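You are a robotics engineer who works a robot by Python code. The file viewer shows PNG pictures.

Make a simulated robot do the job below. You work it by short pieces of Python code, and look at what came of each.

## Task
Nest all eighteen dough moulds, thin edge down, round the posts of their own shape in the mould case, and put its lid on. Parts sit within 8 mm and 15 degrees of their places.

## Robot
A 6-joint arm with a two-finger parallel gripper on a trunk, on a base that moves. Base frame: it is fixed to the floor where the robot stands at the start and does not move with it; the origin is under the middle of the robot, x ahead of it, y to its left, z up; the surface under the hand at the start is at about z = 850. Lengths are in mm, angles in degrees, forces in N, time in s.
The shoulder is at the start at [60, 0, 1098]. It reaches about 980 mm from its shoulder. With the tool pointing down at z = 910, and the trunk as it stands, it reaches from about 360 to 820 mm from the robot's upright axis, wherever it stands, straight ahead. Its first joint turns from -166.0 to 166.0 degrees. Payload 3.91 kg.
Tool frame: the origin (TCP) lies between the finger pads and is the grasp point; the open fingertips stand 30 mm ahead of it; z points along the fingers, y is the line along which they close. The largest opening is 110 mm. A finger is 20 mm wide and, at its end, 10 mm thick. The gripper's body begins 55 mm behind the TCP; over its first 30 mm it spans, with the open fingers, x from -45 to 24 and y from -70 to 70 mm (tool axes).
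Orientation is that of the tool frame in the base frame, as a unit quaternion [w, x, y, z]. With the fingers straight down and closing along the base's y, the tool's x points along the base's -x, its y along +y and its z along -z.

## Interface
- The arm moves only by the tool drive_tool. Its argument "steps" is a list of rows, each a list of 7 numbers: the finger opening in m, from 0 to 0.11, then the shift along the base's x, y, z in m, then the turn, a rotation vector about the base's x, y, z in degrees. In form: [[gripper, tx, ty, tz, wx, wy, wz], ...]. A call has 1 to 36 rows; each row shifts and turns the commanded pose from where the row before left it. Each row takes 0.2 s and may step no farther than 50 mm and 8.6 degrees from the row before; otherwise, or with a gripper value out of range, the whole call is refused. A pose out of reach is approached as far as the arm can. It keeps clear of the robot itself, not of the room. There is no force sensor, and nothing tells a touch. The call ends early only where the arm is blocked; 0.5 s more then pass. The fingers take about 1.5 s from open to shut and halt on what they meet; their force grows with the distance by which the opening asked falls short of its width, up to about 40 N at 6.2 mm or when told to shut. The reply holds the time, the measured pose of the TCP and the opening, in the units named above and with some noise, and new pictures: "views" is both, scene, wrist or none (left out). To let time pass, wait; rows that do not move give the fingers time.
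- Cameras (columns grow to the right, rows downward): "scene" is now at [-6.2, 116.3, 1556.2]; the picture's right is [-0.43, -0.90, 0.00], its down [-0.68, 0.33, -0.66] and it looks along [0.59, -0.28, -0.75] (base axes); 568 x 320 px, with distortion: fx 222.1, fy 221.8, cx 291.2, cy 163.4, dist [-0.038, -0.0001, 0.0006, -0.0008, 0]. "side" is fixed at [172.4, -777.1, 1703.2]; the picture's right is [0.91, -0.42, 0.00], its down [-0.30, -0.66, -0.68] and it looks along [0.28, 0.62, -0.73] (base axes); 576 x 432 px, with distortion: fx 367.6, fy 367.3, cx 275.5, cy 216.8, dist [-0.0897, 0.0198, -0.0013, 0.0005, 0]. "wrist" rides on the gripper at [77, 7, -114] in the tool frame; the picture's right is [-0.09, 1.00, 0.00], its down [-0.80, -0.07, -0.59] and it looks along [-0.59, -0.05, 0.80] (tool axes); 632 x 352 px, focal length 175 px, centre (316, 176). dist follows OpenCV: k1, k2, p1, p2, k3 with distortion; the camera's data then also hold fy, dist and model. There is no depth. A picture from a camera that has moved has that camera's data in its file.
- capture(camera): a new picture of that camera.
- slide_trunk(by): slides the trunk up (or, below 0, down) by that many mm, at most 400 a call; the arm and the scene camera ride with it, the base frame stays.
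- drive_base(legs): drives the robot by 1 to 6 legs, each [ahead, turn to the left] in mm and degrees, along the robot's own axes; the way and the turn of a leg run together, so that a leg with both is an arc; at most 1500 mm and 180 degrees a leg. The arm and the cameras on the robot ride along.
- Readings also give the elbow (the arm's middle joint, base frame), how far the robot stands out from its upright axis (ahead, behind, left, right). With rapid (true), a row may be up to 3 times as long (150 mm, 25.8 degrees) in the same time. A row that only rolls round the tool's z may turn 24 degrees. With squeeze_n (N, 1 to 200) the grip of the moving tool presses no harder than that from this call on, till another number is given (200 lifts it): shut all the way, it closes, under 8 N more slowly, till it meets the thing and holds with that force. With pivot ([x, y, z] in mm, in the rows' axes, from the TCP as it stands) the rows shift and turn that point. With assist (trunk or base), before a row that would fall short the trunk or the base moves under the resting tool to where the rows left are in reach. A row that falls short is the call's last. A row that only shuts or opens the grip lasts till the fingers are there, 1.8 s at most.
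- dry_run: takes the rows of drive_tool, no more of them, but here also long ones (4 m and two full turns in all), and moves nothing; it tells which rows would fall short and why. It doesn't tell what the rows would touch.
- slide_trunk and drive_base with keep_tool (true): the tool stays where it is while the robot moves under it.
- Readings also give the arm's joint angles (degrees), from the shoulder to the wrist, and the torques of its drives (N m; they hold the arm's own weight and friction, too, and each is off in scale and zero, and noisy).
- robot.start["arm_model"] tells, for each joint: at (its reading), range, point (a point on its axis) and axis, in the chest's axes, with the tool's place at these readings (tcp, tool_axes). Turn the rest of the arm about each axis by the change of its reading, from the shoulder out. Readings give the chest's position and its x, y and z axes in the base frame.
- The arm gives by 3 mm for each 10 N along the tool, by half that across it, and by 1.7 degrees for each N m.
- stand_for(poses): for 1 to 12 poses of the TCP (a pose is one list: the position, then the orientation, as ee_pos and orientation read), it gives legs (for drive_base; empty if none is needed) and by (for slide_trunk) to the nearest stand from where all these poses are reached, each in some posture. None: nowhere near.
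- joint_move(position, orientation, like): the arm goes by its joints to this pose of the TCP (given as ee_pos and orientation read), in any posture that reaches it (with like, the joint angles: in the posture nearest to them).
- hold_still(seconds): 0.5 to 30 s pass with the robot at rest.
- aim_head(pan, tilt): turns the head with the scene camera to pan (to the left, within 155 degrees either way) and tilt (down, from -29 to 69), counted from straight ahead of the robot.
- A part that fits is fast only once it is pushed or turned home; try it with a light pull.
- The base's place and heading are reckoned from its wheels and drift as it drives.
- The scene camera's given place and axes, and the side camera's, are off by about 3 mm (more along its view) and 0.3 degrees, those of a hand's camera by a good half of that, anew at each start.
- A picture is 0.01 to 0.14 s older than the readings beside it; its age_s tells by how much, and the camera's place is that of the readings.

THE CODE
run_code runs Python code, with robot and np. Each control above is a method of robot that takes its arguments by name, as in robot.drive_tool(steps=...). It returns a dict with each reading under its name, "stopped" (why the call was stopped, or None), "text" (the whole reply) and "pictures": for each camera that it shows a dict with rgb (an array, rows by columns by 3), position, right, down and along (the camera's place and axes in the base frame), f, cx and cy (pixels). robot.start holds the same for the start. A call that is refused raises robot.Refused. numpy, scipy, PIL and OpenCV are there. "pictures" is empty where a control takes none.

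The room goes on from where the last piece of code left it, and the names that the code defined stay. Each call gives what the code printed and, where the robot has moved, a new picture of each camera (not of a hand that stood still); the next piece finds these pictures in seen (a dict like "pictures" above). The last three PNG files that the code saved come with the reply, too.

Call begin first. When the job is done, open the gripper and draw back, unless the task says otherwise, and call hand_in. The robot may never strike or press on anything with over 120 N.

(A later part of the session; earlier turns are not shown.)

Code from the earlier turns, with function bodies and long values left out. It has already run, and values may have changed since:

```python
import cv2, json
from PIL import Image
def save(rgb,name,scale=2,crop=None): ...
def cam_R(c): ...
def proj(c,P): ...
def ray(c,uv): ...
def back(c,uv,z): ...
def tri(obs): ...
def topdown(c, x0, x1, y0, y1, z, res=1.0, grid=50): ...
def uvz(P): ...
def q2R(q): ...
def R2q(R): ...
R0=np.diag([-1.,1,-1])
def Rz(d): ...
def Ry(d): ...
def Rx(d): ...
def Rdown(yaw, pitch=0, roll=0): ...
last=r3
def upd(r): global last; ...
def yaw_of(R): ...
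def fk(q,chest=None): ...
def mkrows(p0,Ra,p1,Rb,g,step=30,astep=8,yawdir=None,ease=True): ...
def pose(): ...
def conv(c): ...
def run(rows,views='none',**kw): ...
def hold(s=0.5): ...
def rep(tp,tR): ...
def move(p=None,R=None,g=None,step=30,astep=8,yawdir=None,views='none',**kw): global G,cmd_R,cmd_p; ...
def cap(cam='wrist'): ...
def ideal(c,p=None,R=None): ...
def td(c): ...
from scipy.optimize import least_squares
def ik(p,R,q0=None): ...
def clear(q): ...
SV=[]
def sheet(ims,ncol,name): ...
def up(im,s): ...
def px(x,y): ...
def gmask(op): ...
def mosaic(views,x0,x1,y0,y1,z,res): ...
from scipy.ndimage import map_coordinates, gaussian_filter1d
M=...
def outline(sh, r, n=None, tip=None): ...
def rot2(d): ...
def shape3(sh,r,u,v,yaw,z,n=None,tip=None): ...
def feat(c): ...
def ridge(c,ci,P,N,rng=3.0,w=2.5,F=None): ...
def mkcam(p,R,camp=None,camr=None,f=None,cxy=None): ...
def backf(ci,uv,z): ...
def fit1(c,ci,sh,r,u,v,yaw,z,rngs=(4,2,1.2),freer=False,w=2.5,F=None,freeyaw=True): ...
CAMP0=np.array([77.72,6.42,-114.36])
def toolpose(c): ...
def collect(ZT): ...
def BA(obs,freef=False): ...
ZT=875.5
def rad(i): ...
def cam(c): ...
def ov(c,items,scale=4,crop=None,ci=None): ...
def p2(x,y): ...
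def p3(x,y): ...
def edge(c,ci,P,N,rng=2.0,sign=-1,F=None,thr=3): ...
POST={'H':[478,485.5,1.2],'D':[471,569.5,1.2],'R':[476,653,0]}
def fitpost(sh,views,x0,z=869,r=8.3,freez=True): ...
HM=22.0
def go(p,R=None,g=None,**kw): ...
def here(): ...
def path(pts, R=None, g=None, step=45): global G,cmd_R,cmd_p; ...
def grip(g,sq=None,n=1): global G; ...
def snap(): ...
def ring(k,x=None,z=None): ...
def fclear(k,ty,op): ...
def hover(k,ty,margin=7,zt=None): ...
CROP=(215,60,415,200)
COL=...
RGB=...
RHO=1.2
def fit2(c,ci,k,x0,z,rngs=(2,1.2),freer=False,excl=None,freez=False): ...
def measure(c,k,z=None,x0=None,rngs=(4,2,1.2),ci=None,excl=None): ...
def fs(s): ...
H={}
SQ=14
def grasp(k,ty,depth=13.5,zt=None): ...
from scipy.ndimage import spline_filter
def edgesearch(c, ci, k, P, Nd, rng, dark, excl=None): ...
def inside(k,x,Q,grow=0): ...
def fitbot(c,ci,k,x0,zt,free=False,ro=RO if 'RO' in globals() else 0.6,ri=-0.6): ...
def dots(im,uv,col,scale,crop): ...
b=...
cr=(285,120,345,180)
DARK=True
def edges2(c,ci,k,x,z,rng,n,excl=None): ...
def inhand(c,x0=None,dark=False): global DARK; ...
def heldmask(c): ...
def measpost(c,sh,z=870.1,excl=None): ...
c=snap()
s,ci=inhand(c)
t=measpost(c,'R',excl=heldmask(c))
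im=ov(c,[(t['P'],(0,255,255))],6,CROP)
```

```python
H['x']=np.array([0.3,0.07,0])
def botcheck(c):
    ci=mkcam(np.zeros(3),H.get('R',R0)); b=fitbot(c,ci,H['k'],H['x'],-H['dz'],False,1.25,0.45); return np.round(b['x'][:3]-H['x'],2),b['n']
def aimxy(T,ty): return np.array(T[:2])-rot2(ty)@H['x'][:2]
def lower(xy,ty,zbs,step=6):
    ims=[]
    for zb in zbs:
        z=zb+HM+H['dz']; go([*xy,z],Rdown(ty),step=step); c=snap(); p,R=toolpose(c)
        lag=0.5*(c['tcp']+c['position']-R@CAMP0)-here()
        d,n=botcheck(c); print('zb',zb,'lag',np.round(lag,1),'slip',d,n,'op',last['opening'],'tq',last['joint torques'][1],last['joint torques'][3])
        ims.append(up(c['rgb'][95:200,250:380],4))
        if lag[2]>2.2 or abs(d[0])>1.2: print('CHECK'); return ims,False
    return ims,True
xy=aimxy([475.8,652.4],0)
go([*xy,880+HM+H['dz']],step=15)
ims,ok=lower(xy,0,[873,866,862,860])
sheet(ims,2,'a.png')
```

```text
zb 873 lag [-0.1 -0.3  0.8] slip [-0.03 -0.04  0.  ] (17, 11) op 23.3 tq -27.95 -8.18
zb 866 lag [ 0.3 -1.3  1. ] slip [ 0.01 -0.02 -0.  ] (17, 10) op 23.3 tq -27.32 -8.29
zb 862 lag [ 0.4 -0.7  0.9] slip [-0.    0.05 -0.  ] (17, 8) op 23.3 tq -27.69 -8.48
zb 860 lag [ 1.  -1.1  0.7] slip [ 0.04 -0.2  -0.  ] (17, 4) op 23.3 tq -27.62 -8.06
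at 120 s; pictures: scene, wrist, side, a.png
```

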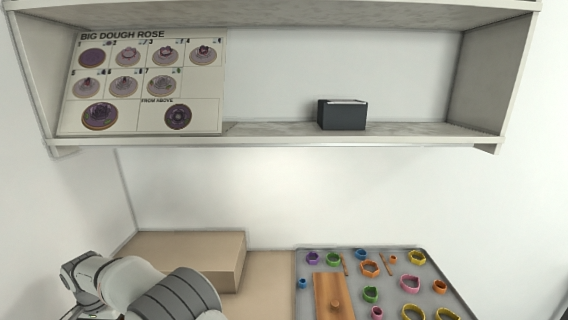

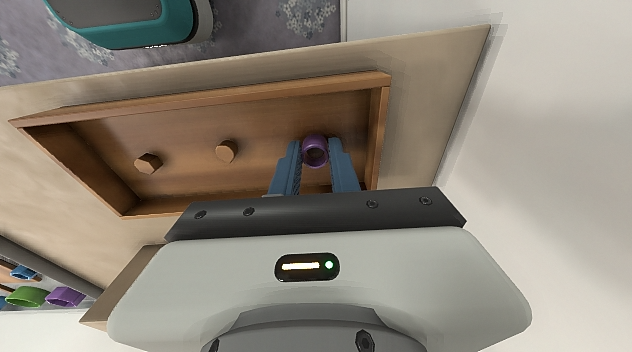

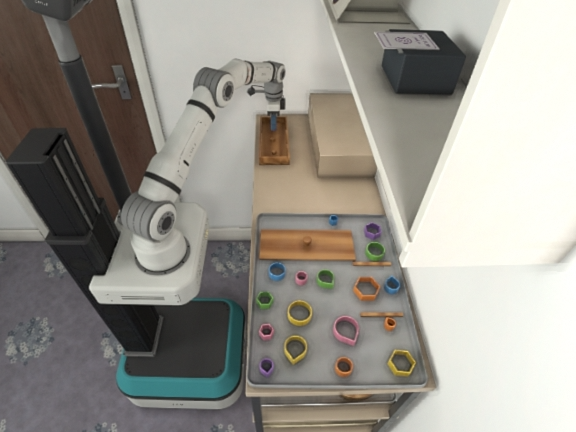

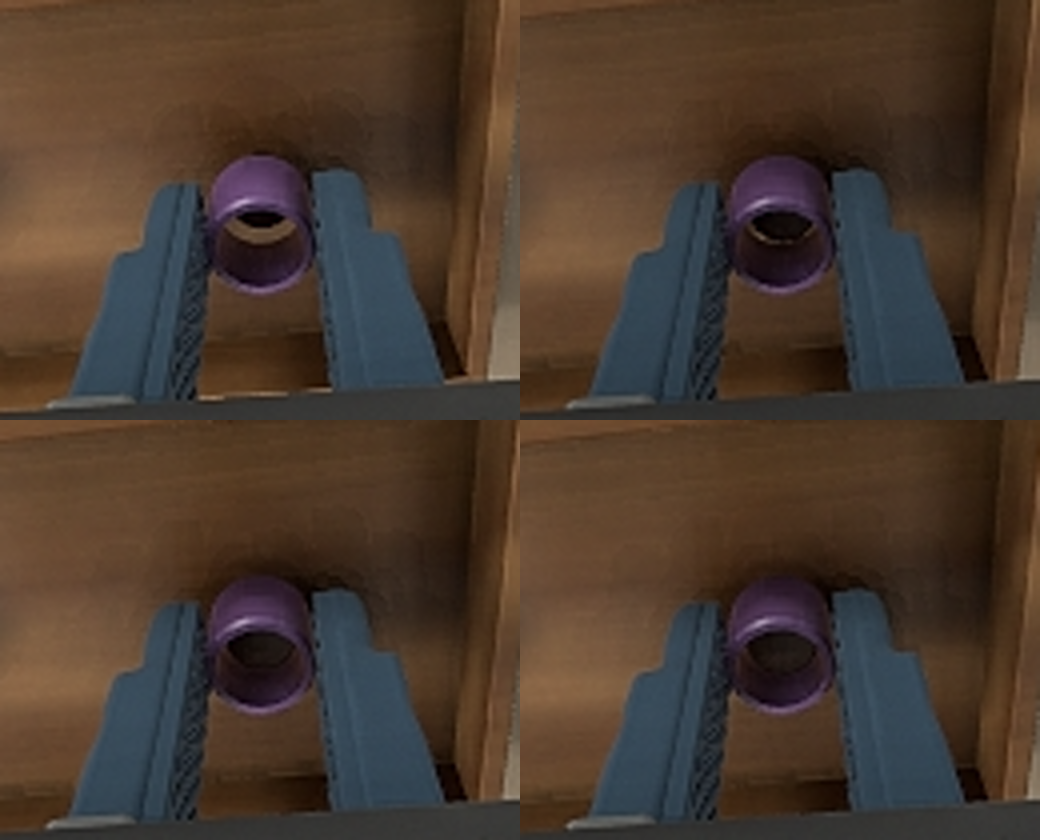

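```python
for zb in (859,858,857,856):
    ims,ok=lower(xy,0,[zb])
    if last['joint torques'][1]>-26 or not ok: break
def release(extra=7):
    grip(H['op']+extra,None,3); h=here(); go([h[0],h[1],h[2]+25],step=12)
go([*xy,zb+0.7+HM+H['dz']]); release()
NV=[]
for du,dv in((0,0),(45,0),(70,0)):
    go([xy[0]+du,xy[1]+dv,925],g=70); NV.append(snap())
for z in (879,880,881,882):
    print(z,[fs(measure(c,'R0',z,[475.8,652.4,0])) for c in NV])
sheet([ov(c,[],3,(215,0,415,200)) for c in NV],3,'a.png')
```

```text
zb 859 lag [ 0.6 -1.   0.4] slip [-0.12  0.02 -0.  ] (17, 1) op 23.3 tq -26.89 -7.99
zb 858 lag [ 0.7 -1.   1.4] slip [-0.03 -0.02 -0.  ] (17, 2) op 23.3 tq -25.55 -7.68
879 ['[476.93 652.16   0.  ] inl 49/51/52 mad 0.13 dr 0.10 d1 [-0.2 -0.1 -0. ]', '[476.14 652.72  -0.  ] inl 53/58/58 mad 0.12 dr 0.20 d1 [-0.  0.  0.]', '[475.88 651.66   0.  ] inl 71/71/71 mad 0.10 dr 0.16 d1 [ 0.1 -0.1 -0. ]']
880 ['[476.46 652.2    0.  ] inl 46/51/52 mad 0.11 dr 0.05 d1 [-0.2 -0.1 -0. ]', '[475.95 652.75  -0.  ] inl 55/58/58 mad 0.10 dr 0.13 d1 [-0.  0.  0.]', '[475.86 651.69  -0.  ] inl 71/71/71 mad 0.11 dr 0.12 d1 [ 0.1 -0.1  0. ]']
881 ['[476.   652.24   0.  ] inl 45/51/52 mad 0.16 dr -0.00 d1 [-0.2 -0.2 -0. ]', '[475.77 652.77  -0.  ] inl 56/58/58 mad 0.11 dr 0.08 d1 [-0.  0.  0.]', '[475.86 651.72  -0.  ] inl 69/70/70 mad 0.10 dr 0.06 d1 [ 0.1 -0.   0. ]']
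882 ['[475.51 652.27  -0.  ] inl 46/51/52 mad 0.19 dr -0.06 d1 [-0.2 -0.1  0. ]', '[475.58 652.81   0.  ] inl 56/59/59 mad 0.12 dr 0.02 d1 [-0.   0.1 -0. ]', '[475.86 651.74   0.  ] inl 69/70/70 mad 0.10 dr -0.01 d1 [ 0.1 -0.  -0. ]']
at 128 s; pictures: scene, wrist, side, a.png
```

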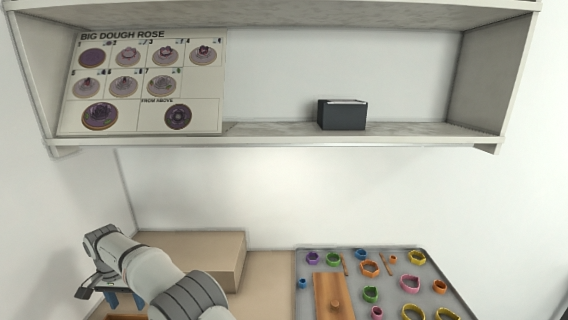

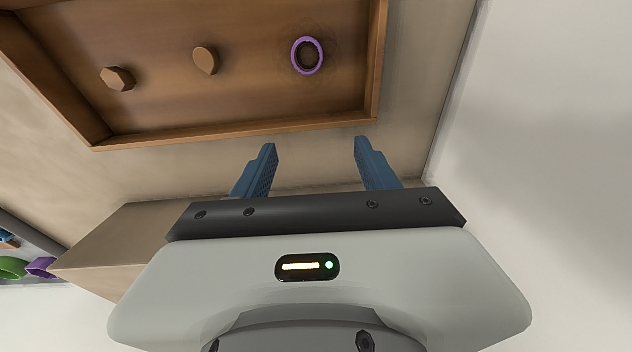

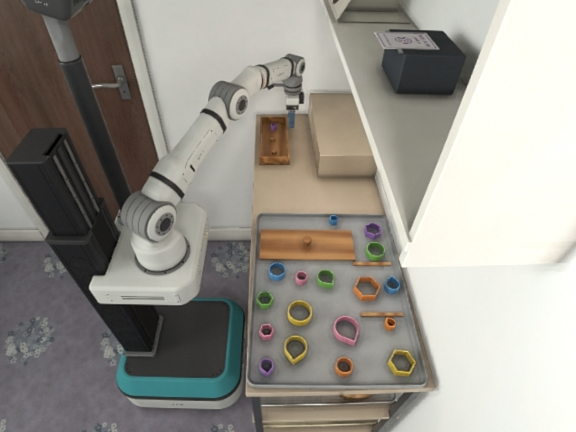

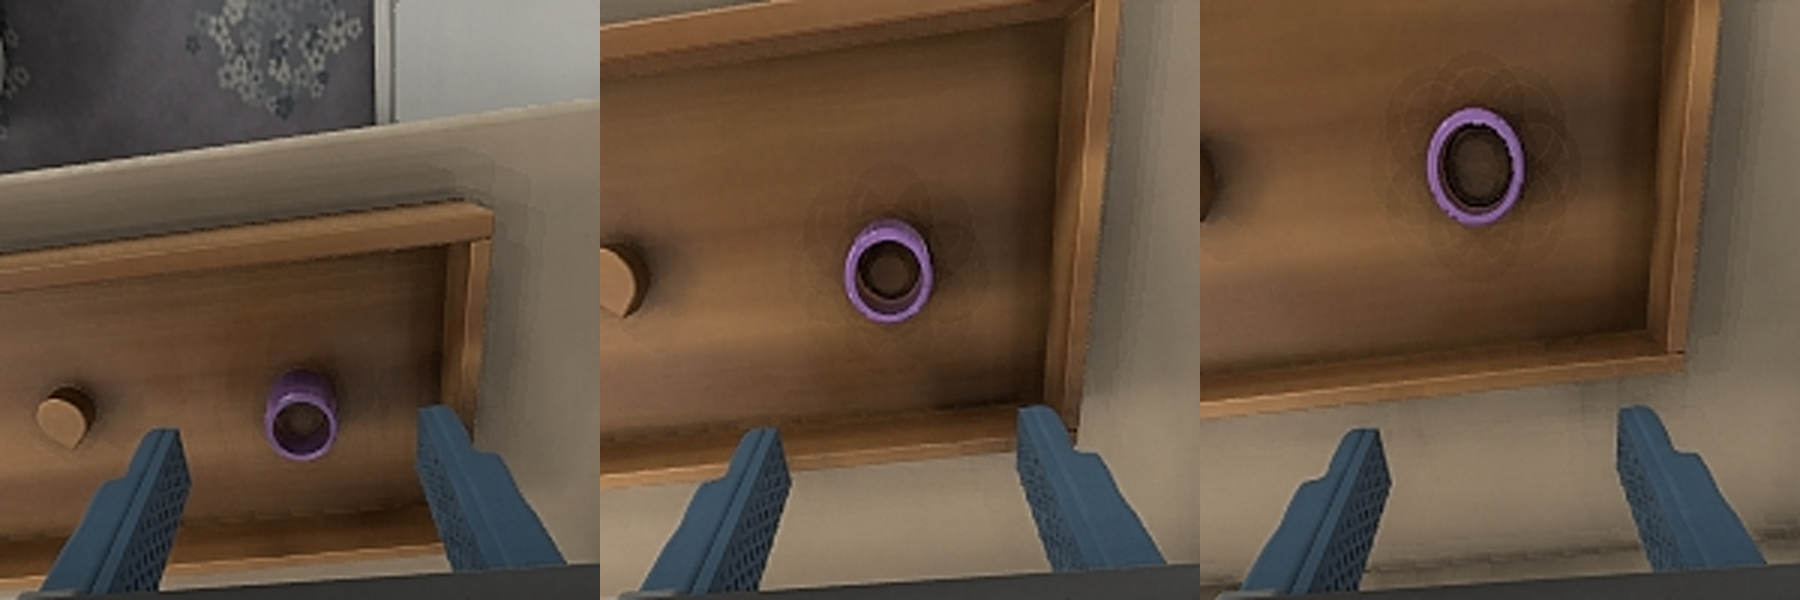

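```python
ZF=859.3; ZN=881.3; DONE=['R0']; M['R0'][2:5]=[475.8,652.2,0]
def grasp(k,ty,depth=13.5,zt=None):
    zt=ZT if zt is None else zt
    m=M[k]; go([m[2],m[3],zt+30-depth],Rdown(ty),step=12); c0=snap(); s0=measure(c0,k,zt,rngs=(2,1.2)); print('low',fs(s0))
    op=grip(0,SQ); op=grip(0,SQ,2); c1=cap()
    zz=np.mean([toolpose(c0)[0][2],toolpose(c1)[0][2]])
    H.clear(); H.update(k=k,dz=zz-zt,x=np.array([0,0,(m[4]-ty+180)%360-180 if k[0]!='R' else 0]),op=op)
    if k[0]=='H': H['x'][2]=(H['x'][2]+30)%60-30
    s1,_=inhand(c1,dark=True); print('opening',op,'expected',round(2*(rad(m[1])+1.1),1),'dz',round(H['dz'],2),'gripped',fs(s1))
    H['x']=s1['x'][:3].copy(); H['g']=H['x'].copy()
    go([m[2],m[3],zt+45],step=15); go([m[2],m[3],950]); c2=snap()
    s,ci=inhand(c2); print('lifted',fs(s),'bottom free',np.round(s['bf']['x'],2),s['bf']['n'],last['opening'])
    ests=np.array([s1['x'][:3],s['x'][:3],s['b']['x'][:3]]); H['x']=np.median(ests,0); print('in hand',np.round(H['x'],2))
    assert abs(op-2*(rad(m[1])+1.1))<2.0 and np.ptp(ests[:,0])<2.5
    im=ov(c2,[],4,CROP,ci); dots(im,s['uv'],(255,0,0),4,CROP); dots(im,s['b']['uv'],(0,255,0),4,CROP)
    return im
def tq(): return last['joint torques'][1]
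def lower(xy,ty,zbs,step=6,base=None,lim=2.2):
    ims=[]
    for zb in zbs:
        z=zb+HM+H['dz']; go([*xy,z],Rdown(ty),step=step); c=snap(); p,R=toolpose(c)
        lag=0.5*(c['tcp']+c['position']-R@CAMP0)-here()
        if base is None: base=tq()
        d,n=botcheck(c); print(' zb',round(zb,1),'lag',np.round(lag,1),'slip',d,'op',last['opening'],'dtq',round(tq()-base,1))
        ims.append(up(c['rgb'][60:200,215:415],2))
        if lag[2]>2.6 or abs(d[0])>1.5 or tq()-base>lim: print('CONTACT'); return ims,False,zb
    return ims,True,zb
CASEYAW=1.1
def place(k,flip=False):
    sh=k[0]; i=int(k[1]); prev=f'{sh}{i-1}'
    T=np.array(POST[sh] if i==0 else M[prev][2:5],float); P0=np.array(POST[sh][:2])
    ty=0 if sh=='R' else CASEYAW-H['x'][2]
    off=rad(i)+rad(i-1)*(1.3 if sh=='D' else 1.1)+5
    h=here(); wp=[[540,250,955]] if h[1]<240 else []
    path(wp+[[T[0]+off,T[1],950]],Rdown(ty)); go([T[0]+off,T[1],938]); c=snap()
    print('carry slip',botcheck(c),last['opening'])
    ex=heldmask(c)
    t=measpost(c,sh,excl=ex) if i==0 else measure(c,prev,ZN,rngs=(1.5,1.2),excl=ex)
    print('target',fs(t),'was',np.round(T,2))
    im0=ov(c,[(t['P'] if i==0 else ring(prev,t['x'],ZN),(0,255,255))],4,(215,0,415,140))
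    assert np.abs(t['x'][:2]-T[:2]).max()<1.6
    T2=0.6*t['x'][:3]+0.4*T; d=P0-T2[:2]; T2[:2]+=d*min(1,0.35/(np.linalg.norm(d)+1e-6))
    if sh!='R':
        T2[2]+=np.clip(CASEYAW-T2[2],-0.6,0.6) if i else CASEYAW-T2[2]
        ty=T2[2]-H['x'][2]
    xy=aimxy(T2,ty); H.update(T=T2,xy=xy,ty=ty)
    top=ZN if i else 870.1
    go([*xy,938],Rdown(ty),step=20); go([*xy,max(top+8,887)+HM+H['dz']],step=10)
    zs=[top+3,top-2,top-7]+([top-14] if i else [])+[861.3]
    ims,ok,zb=lower(xy,ty,zs)
    if not ok: return [im0]+ims,False
    return [im0]+ims[-1:]+[finish(k)],True
def finish(k):
    xy=H['xy']; go([*xy,ZF-0.2+HM+H['dz']],step=3); move()
    release(6); DONE.append(k)
    go([xy[0]+55,xy[1],930],Rdown(0),g=min(110,H['op']+30)); c=snap()
    s=measure(c,k,ZN,H['T'],rngs=(1.5,1.2)); M[k][2:5]=[float(a) for a in s['x'][:3]]
    sz=fit2(c,cam(c),k,s['x'],ZN-.55,freez=True)
    print('placed',k,fs(s),'from post',np.round(s['x'][:2]-POST[k[0]][:2],1),'z by size',round(sz['x'][4]+.55,1))
    return ov(c,[(ring(k,None,ZN)[::2],(255,0,0))],4,(215,0,415,140))
def job(k,ty,**kw):
    hover(k,ty,**{a:kw[a] for a in kw if a in('margin','zt')}); a=grasp(k,ty,**{a:kw[a] for a in kw if a in('depth','zt')}); ims,ok=place(k)
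    sheet([a]+ims,2 if ok else 3,f'{k}.png'); return ok
job('R1',0)
```

```text
R1 finger clearance ('R3', np.float64(33.2))
hover [555.13 -73.21   0.  ] inl 43/49/50 mad 0.17 dr -0.09 d1 [-0.2  0.1 -0. ] was [555.9, -74.1, 0]
low [555.45 -73.34   0.  ] inl 45/50/50 mad 0.19 dr -0.07 d1 [-0.1 -0.1 -0. ]
opening 31.1 expected 30.6 dz 16.52 gripped [-0.   -0.02  0.  ] inl 31/36/51 mad 0.23 dr -0.16 d1 [-0.2  0.1  0. ]
lifted [-0.36  0.09 -0.  ] inl 21/34/51 mad 0.20 dr 0.50 d1 [ 0.3 -0.1 -0. ] bottom free [0.22 0.02 0.   1.53 0.24] (17, 15) 31.1
in hand [-0.09  0.03 -0.  ]
carry slip (array([ 0.01, -0.01,  0.  ]), (17, 12)) 31.1
target [475.69 652.14  -0.  ] inl 53/55/55 mad 0.11 dr 0.04 d1 [-0.1  0.1  0. ] was [475.8 652.2   0. ]
 zb 884.3 lag [-0.1 -0.6  0.3] slip [-0.03 -0.04  0.  ] op 31.1 dtq 0.0
 zb 879.3 lag [-0.1 -0.5  0.1] slip [-0.1  -0.06  0.  ] op 31.1 dtq -0.9
 zb 874.3 lag [-0.2 -1.1  0.7] slip [-0.01  0.03  0.  ] op 31.1 dtq -0.3
 zb 867.3 lag [ 0.2 -0.3  0.6] slip [-0.03 -0.07  0.  ] op 31.1 dtq -0.7
 zb 861.3 lag [-0.2 -0.2  1. ] slip [ 0.11 -0.05  0.  ] op 31.1 dtq -0.7
placed R1 [476.87 652.    -0.  ] inl 65/69/69 mad 0.12 dr 0.14 d1 [ 0.3 -0.1  0. ] from post [1.1 0. ] z by size 882.8
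at 155 s; pictures: scene, wrist, side, R1.png
```

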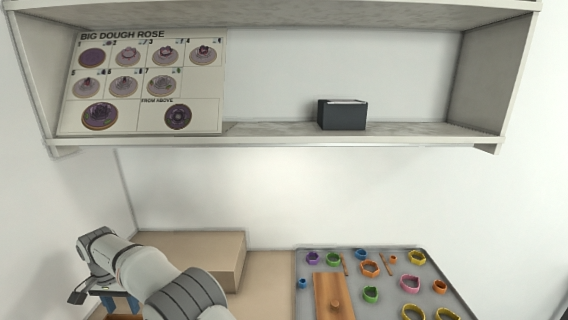

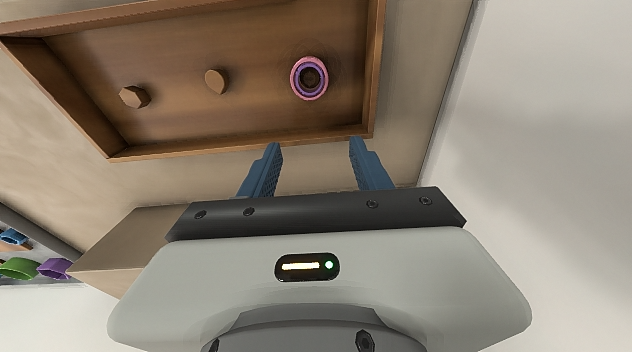

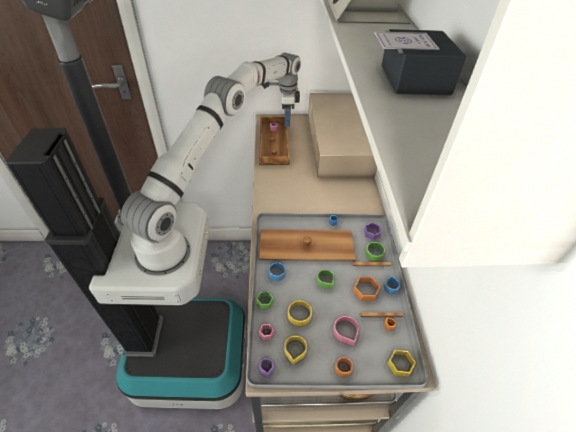

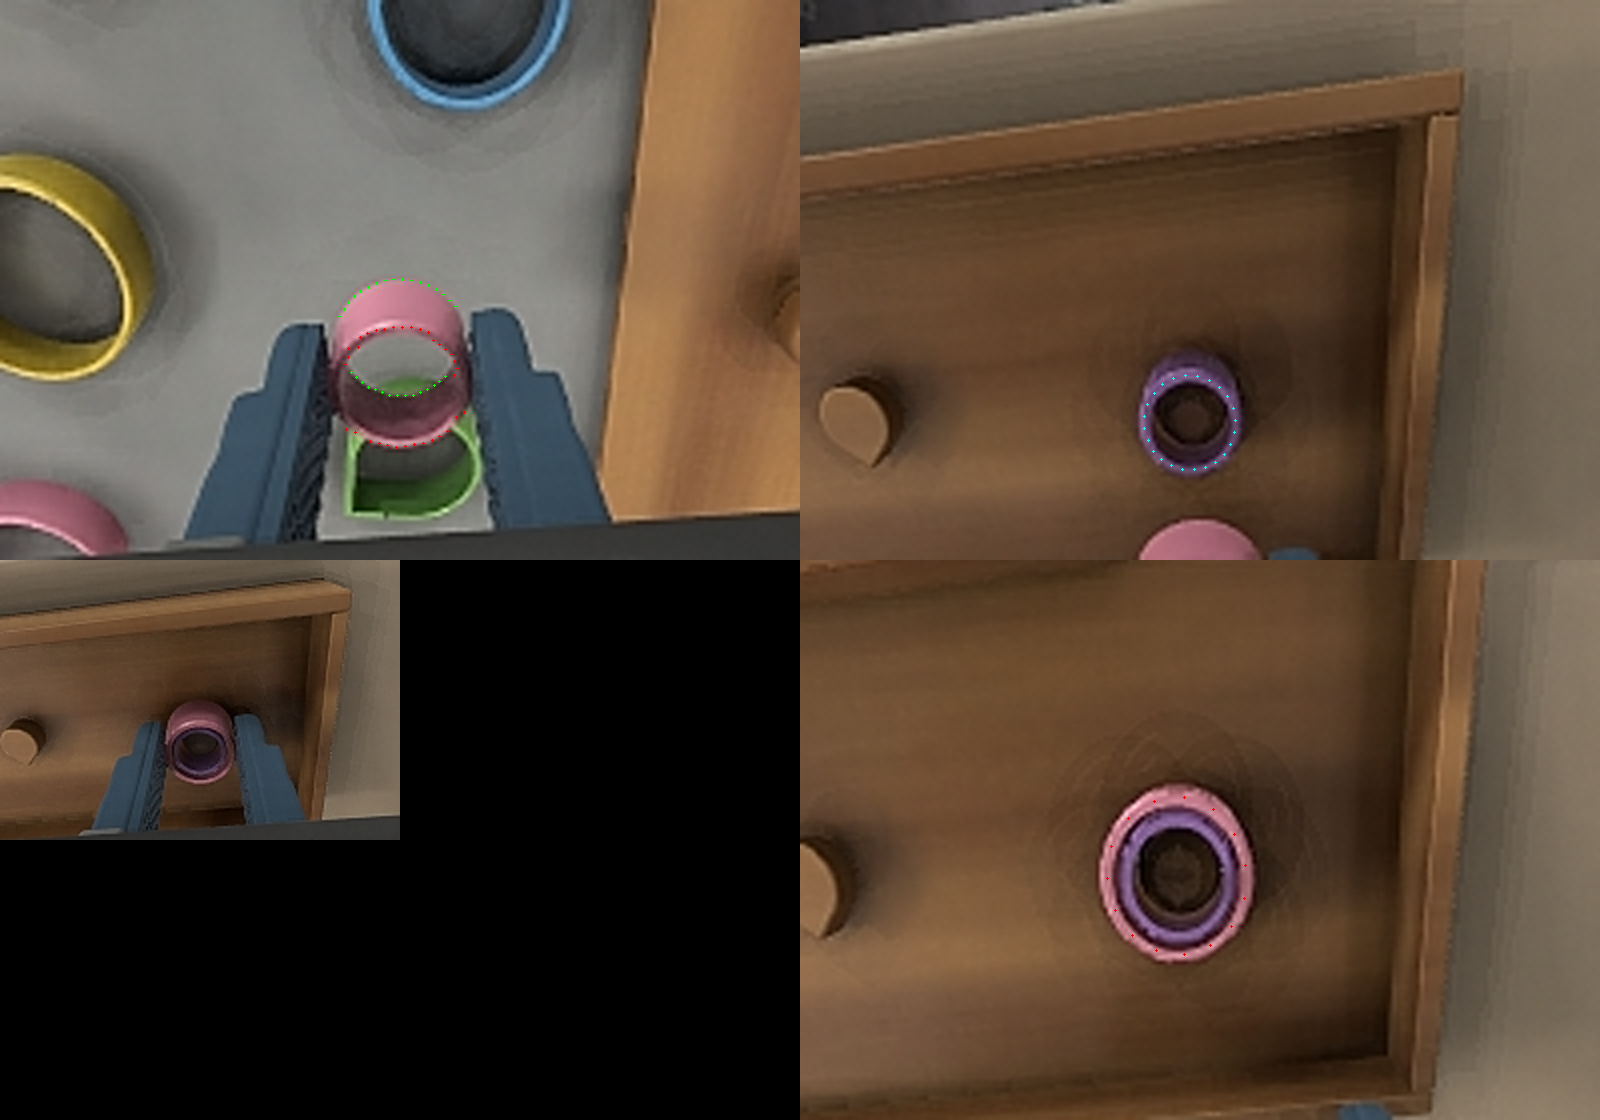

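```python
def finish(k):
    xy=H['xy']; go([*xy,ZF-0.2+HM+H['dz']],step=3); move()
    release(6); DONE.append(k)
    go([xy[0]+55,xy[1],930],Rdown(0),g=min(110,H['op']+30)); c=snap()
    s=measure(c,k,ZN,H['T'],rngs=(1.5,1.2)); M[k][2:5]=[float(a) for a in s['x'][:3]]
    sz=fit2(c,cam(c),k,s['x'],ZN-.55,freez=True)
    print('placed',k,fs(s),'from post',np.round(s['x'][:2]-POST[k[0]][:2],1),'z by size',round(sz['x'][4]+.55,1))
    if k[1]!='0':
        pk=f'{k[0]}{int(k[1])-1}'; s2=measure(c,pk,ZN,rngs=(1.2,1.0)); print('   relative to inner',np.round(s['x'][:3]-s2['x'][:3],2))
    return ov(c,[(ring(k,None,ZN)[::2],(255,0,0))],4,(215,0,415,140))
ok=job('R2',-80)
if ok: ok=job('R3',-80)
```

```text
R2 finger clearance ('D5', np.float64(43.0))
hover [ 642.95 -318.21    0.  ] inl 65/65/65 mad 0.12 dr 0.09 d1 [ 0.1 -0.1 -0. ] was [642.8, -318.1, 0]
low [ 642.85 -317.72    0.  ] inl 63/65/65 mad 0.12 dr -0.01 d1 [-0.  -0.1  0. ]
opening 38.4 expected 37.8 dz 16.33 gripped [-1.23  0.05  0.  ] inl 43/43/64 mad 0.10 dr 0.06 d1 [-0.2  0.  -0. ]
lifted [-1.37  0.21  0.  ] inl 33/39/64 mad 0.06 dr 0.08 d1 [-0.1 -0.1  0. ] bottom free [-1.49  0.14  0.    1.05  0.28] (21, 22) 38.4
in hand [-1.37  0.08  0.  ]
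carry slip (array([ 0.06, -0.03,  0.  ]), (21, 22)) 38.4
target [476.64 651.87  -0.  ] inl 56/57/57 mad 0.11 dr 0.09 d1 [ 0.1 -0.   0. ] was [476.87 652.    -0.  ]
 zb 884.3 lag [ 0.5 -1.7  0.3] slip [ 0.06  0.02 -0.  ] op 38.4 dtq 0.0
 zb 879.3 lag [ 0.5 -0.8 -0.3] slip [ 0.   -0.14 -0.  ] op 38.4 dtq 0.1
 zb 874.3 lag [ 0.3 -0.5 -0.1] slip [-1.41  0.3  -0.  ] op 38.4 dtq 0.9
 zb 867.3 lag [ 0.6 -0.2  0.4] slip [-0.05  0.01  0.  ] op 38.4 dtq -0.2
 zb 861.3 lag [0.5 0.2 0.4] slip [-0.02  0.07 -0.  ] op 38.4 dtq -0.5
placed R2 [475.36 652.14  -0.  ] inl 81/82/82 mad 0.10 dr 0.04 d1 [ 0.2 -0.  -0. ] from post [-0.4  0.2] z by size 881.4
   relative to inner [-0.35  0.27  0.  ]
R3 finger clearance ('H2', np.float64(54.4))
hover [490.02 -50.85  -0.  ] inl 65/78/78 mad 0.16 dr -0.47 d1 [ 0.1 -0.9  0. ] was [490.1, -52.6, 0]
low [490.35 -50.44  -0.  ] inl 74/77/77 mad 0.11 dr -0.61 d1 [ 0.1 -0.9  0. ]
opening 45.3 expected 45.0 dz 15.91 gripped [-0.86  0.07  0.  ] inl 51/54/77 mad 0.10 dr -0.61 d1 [ 0.8 -0.1 -0. ]
lifted [-0.12  0.12  0.  ] inl 42/47/77 mad 0.11 dr -0.03 d1 [ 0.2 -0.1 -0. ] bottom free [ 0.38 -0.04  0.    1.45  0.2 ] (25, 29) 45.3
in hand [-0.12  0.07  0.  ]
carry slip (array([ 0.09, -0.07,  0.  ]), (25, 29)) 45.3
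target [475.85 652.25   0.  ] inl 73/76/76 mad 0.10 dr 0.11 d1 [ 0.1 -0.  -0. ] was [475.36 652.14  -0.  ]
 zb 884.3 lag [ 0.3 -0.1 -0.4] slip [ 0.05 -0.06  0.  ] op 45.3 dtq 0.0
 zb 879.3 lag [ 1.4 -0.7 -0.3] slip [ 0.05 -0.1  -0.  ] op 45.3 dtq -0.1
 zb 874.3 lag [ 0.3  0.  -0. ] slip [ 0.04 -0.09  0.  ] op 45.3 dtq -0.2
 zb 867.3 lag [ 0.1 -0.2 -0.3] slip [ 0.02 -0.1   0.  ] op 45.3 dtq -0.5
 zb 861.3 lag [ 0.5 -0.4 -0.8] slip [ 0.12 -0.06 -0.  ] op 45.3 dtq -0.6
placed R3 [475.8  651.49   0.  ] inl 95/95/95 mad 0.10 dr 0.14 d1 [ 0.1  0.1 -0. ] from post [ 0.  -0.5] z by size 881.9
   relative to inner [-0.14 -0.57  0.  ]
at 210 s; pictures: scene, wrist, side, R2.png, R3.png
```

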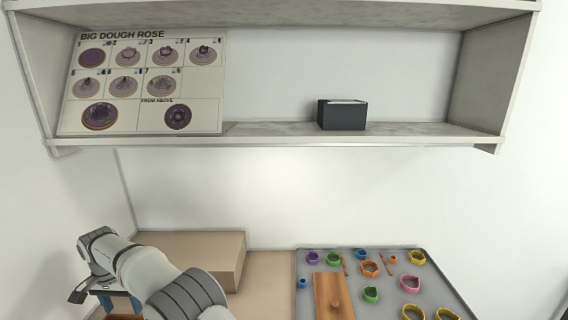

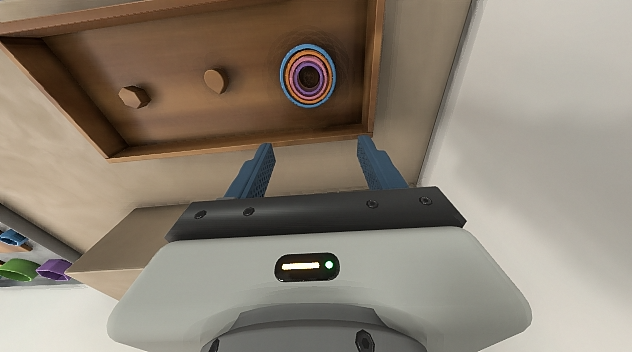

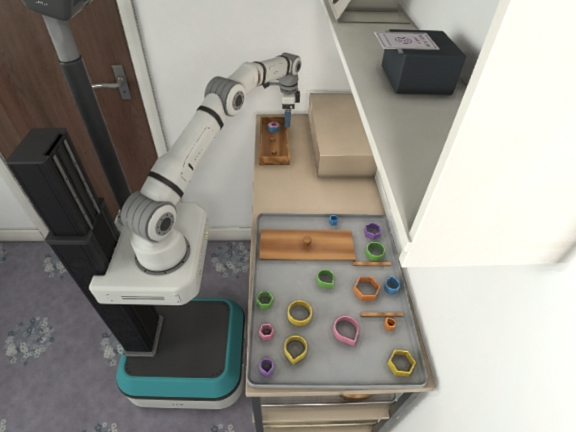

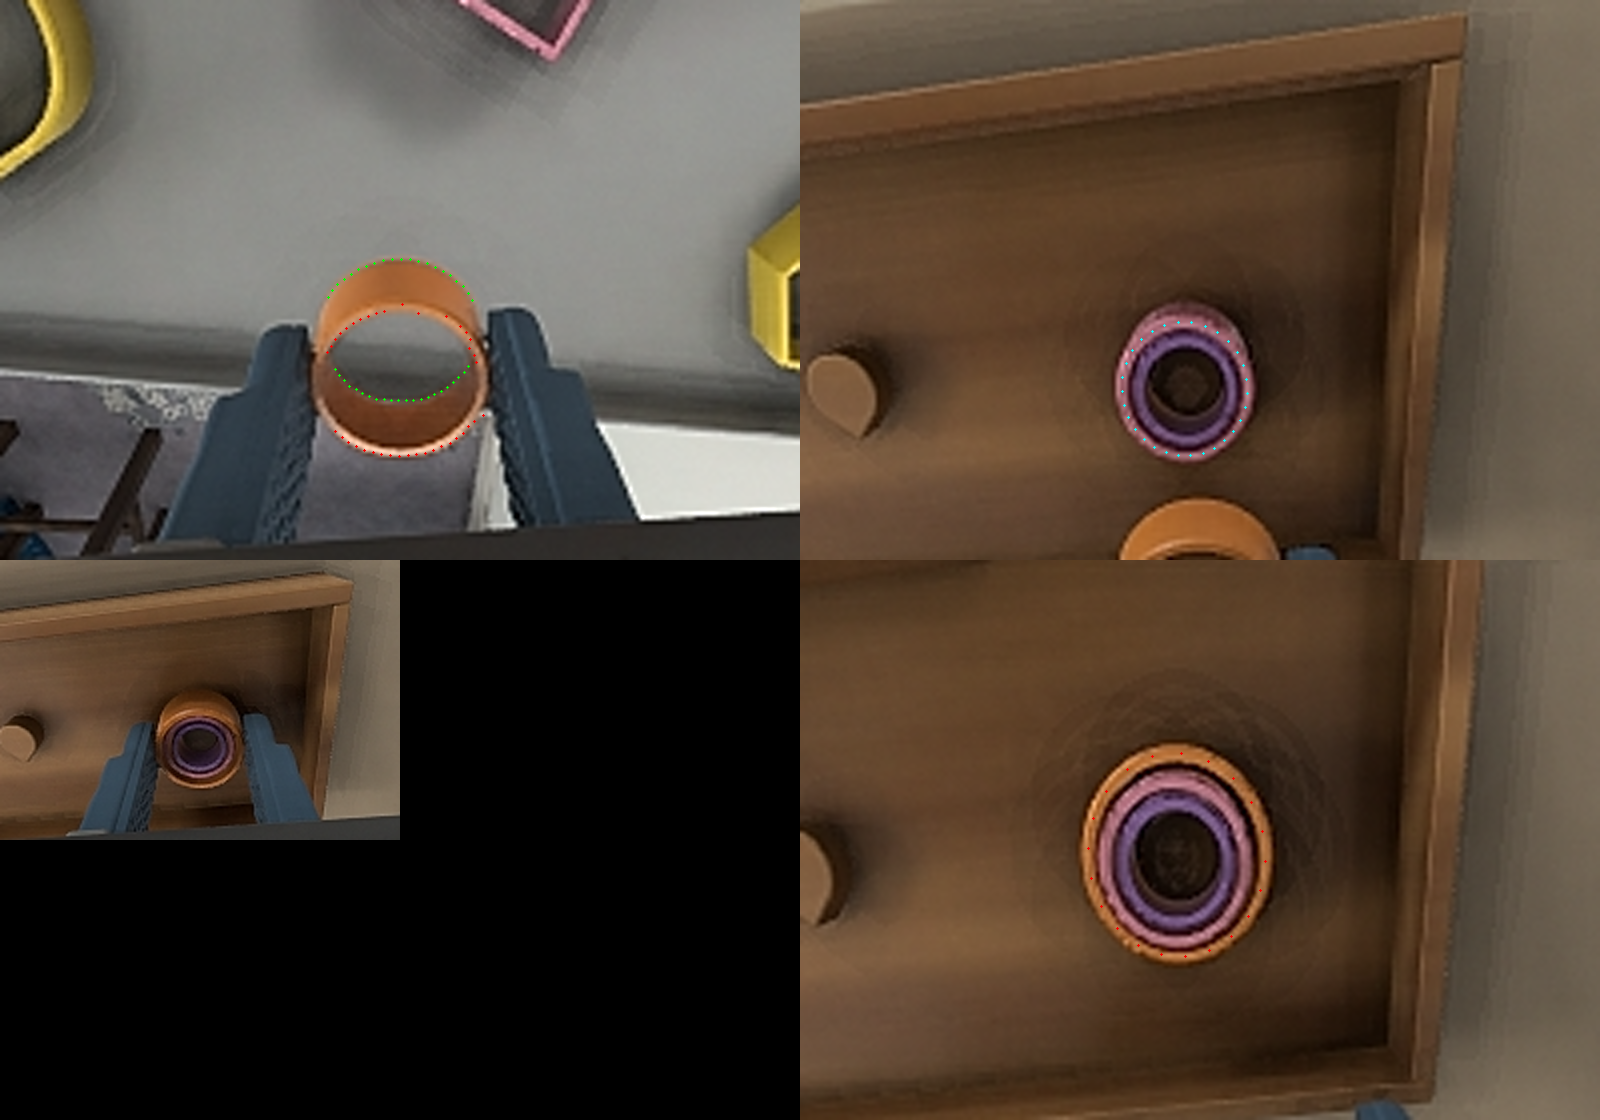

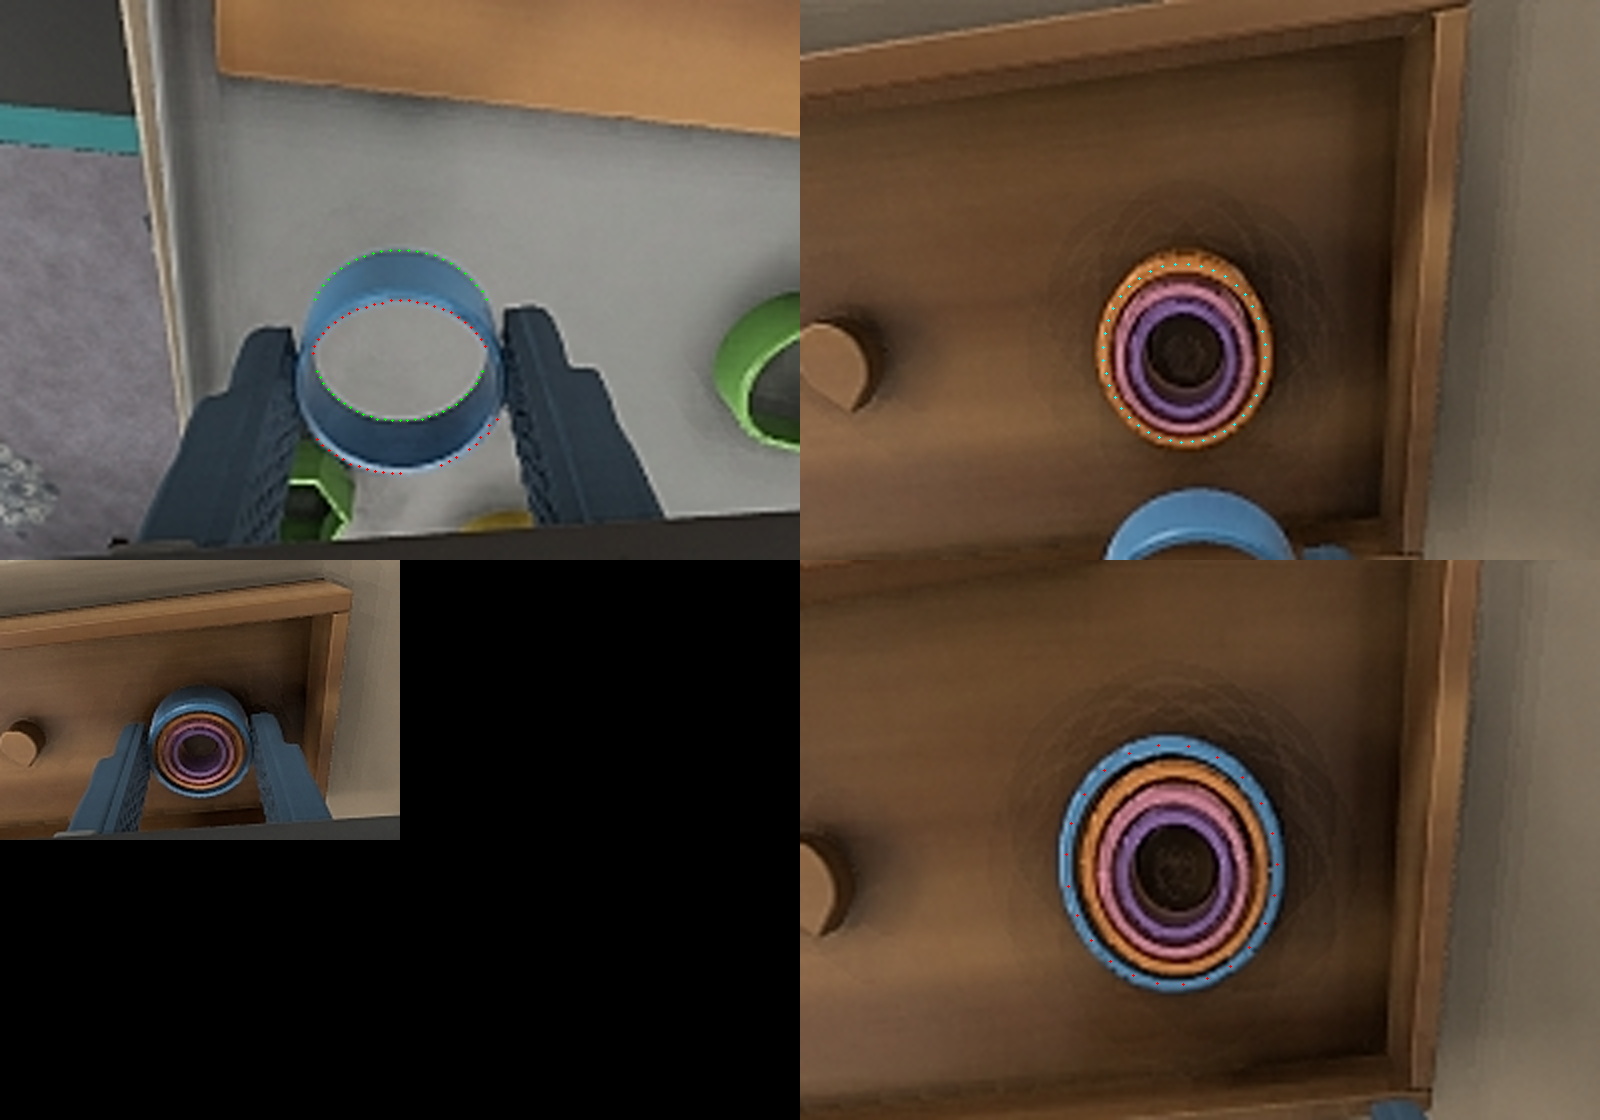

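```python
go([530,652,950]); path([[540,250,955],[720,215,945]],Rdown(0),110)
A1=snap(); go([730,140,935]); A2=snap()
path([[700,140,950],[660,70,945]],Rdown(0,20)); path([[755,60,935]]); A3=snap()
sheet([ov(c,[],3) for c in (A1,A2,A3)],1,'a.png')
Image.fromarray(np.hstack([topdown(cam(c),630,720,100,190,865,0.2,0) for c in (A1,A2,SV[6])])).save('b.png')
print(fs(measure(A2,'H0')),fs(measure(A3,'H3',rngs=(6,3,1.5))),fs(measure(A3,'R4')))
```

```text
[665.44 142.34  10.14] inl 60/72/72 mad 0.15 dr 0.03 d1 [ 0.2 -0.  -0.4] [780.12  97.55  29.07] inl 64/65/72 mad 0.17 dr -0.20 d1 [-0.1 -0.2  0.1] [773.54  19.82  -0.  ] inl 90/92/93 mad 0.11 dr -0.05 d1 [-0.1 -0.1  0. ]
at 220 s; pictures: scene, wrist, side, a.png, b.png
```

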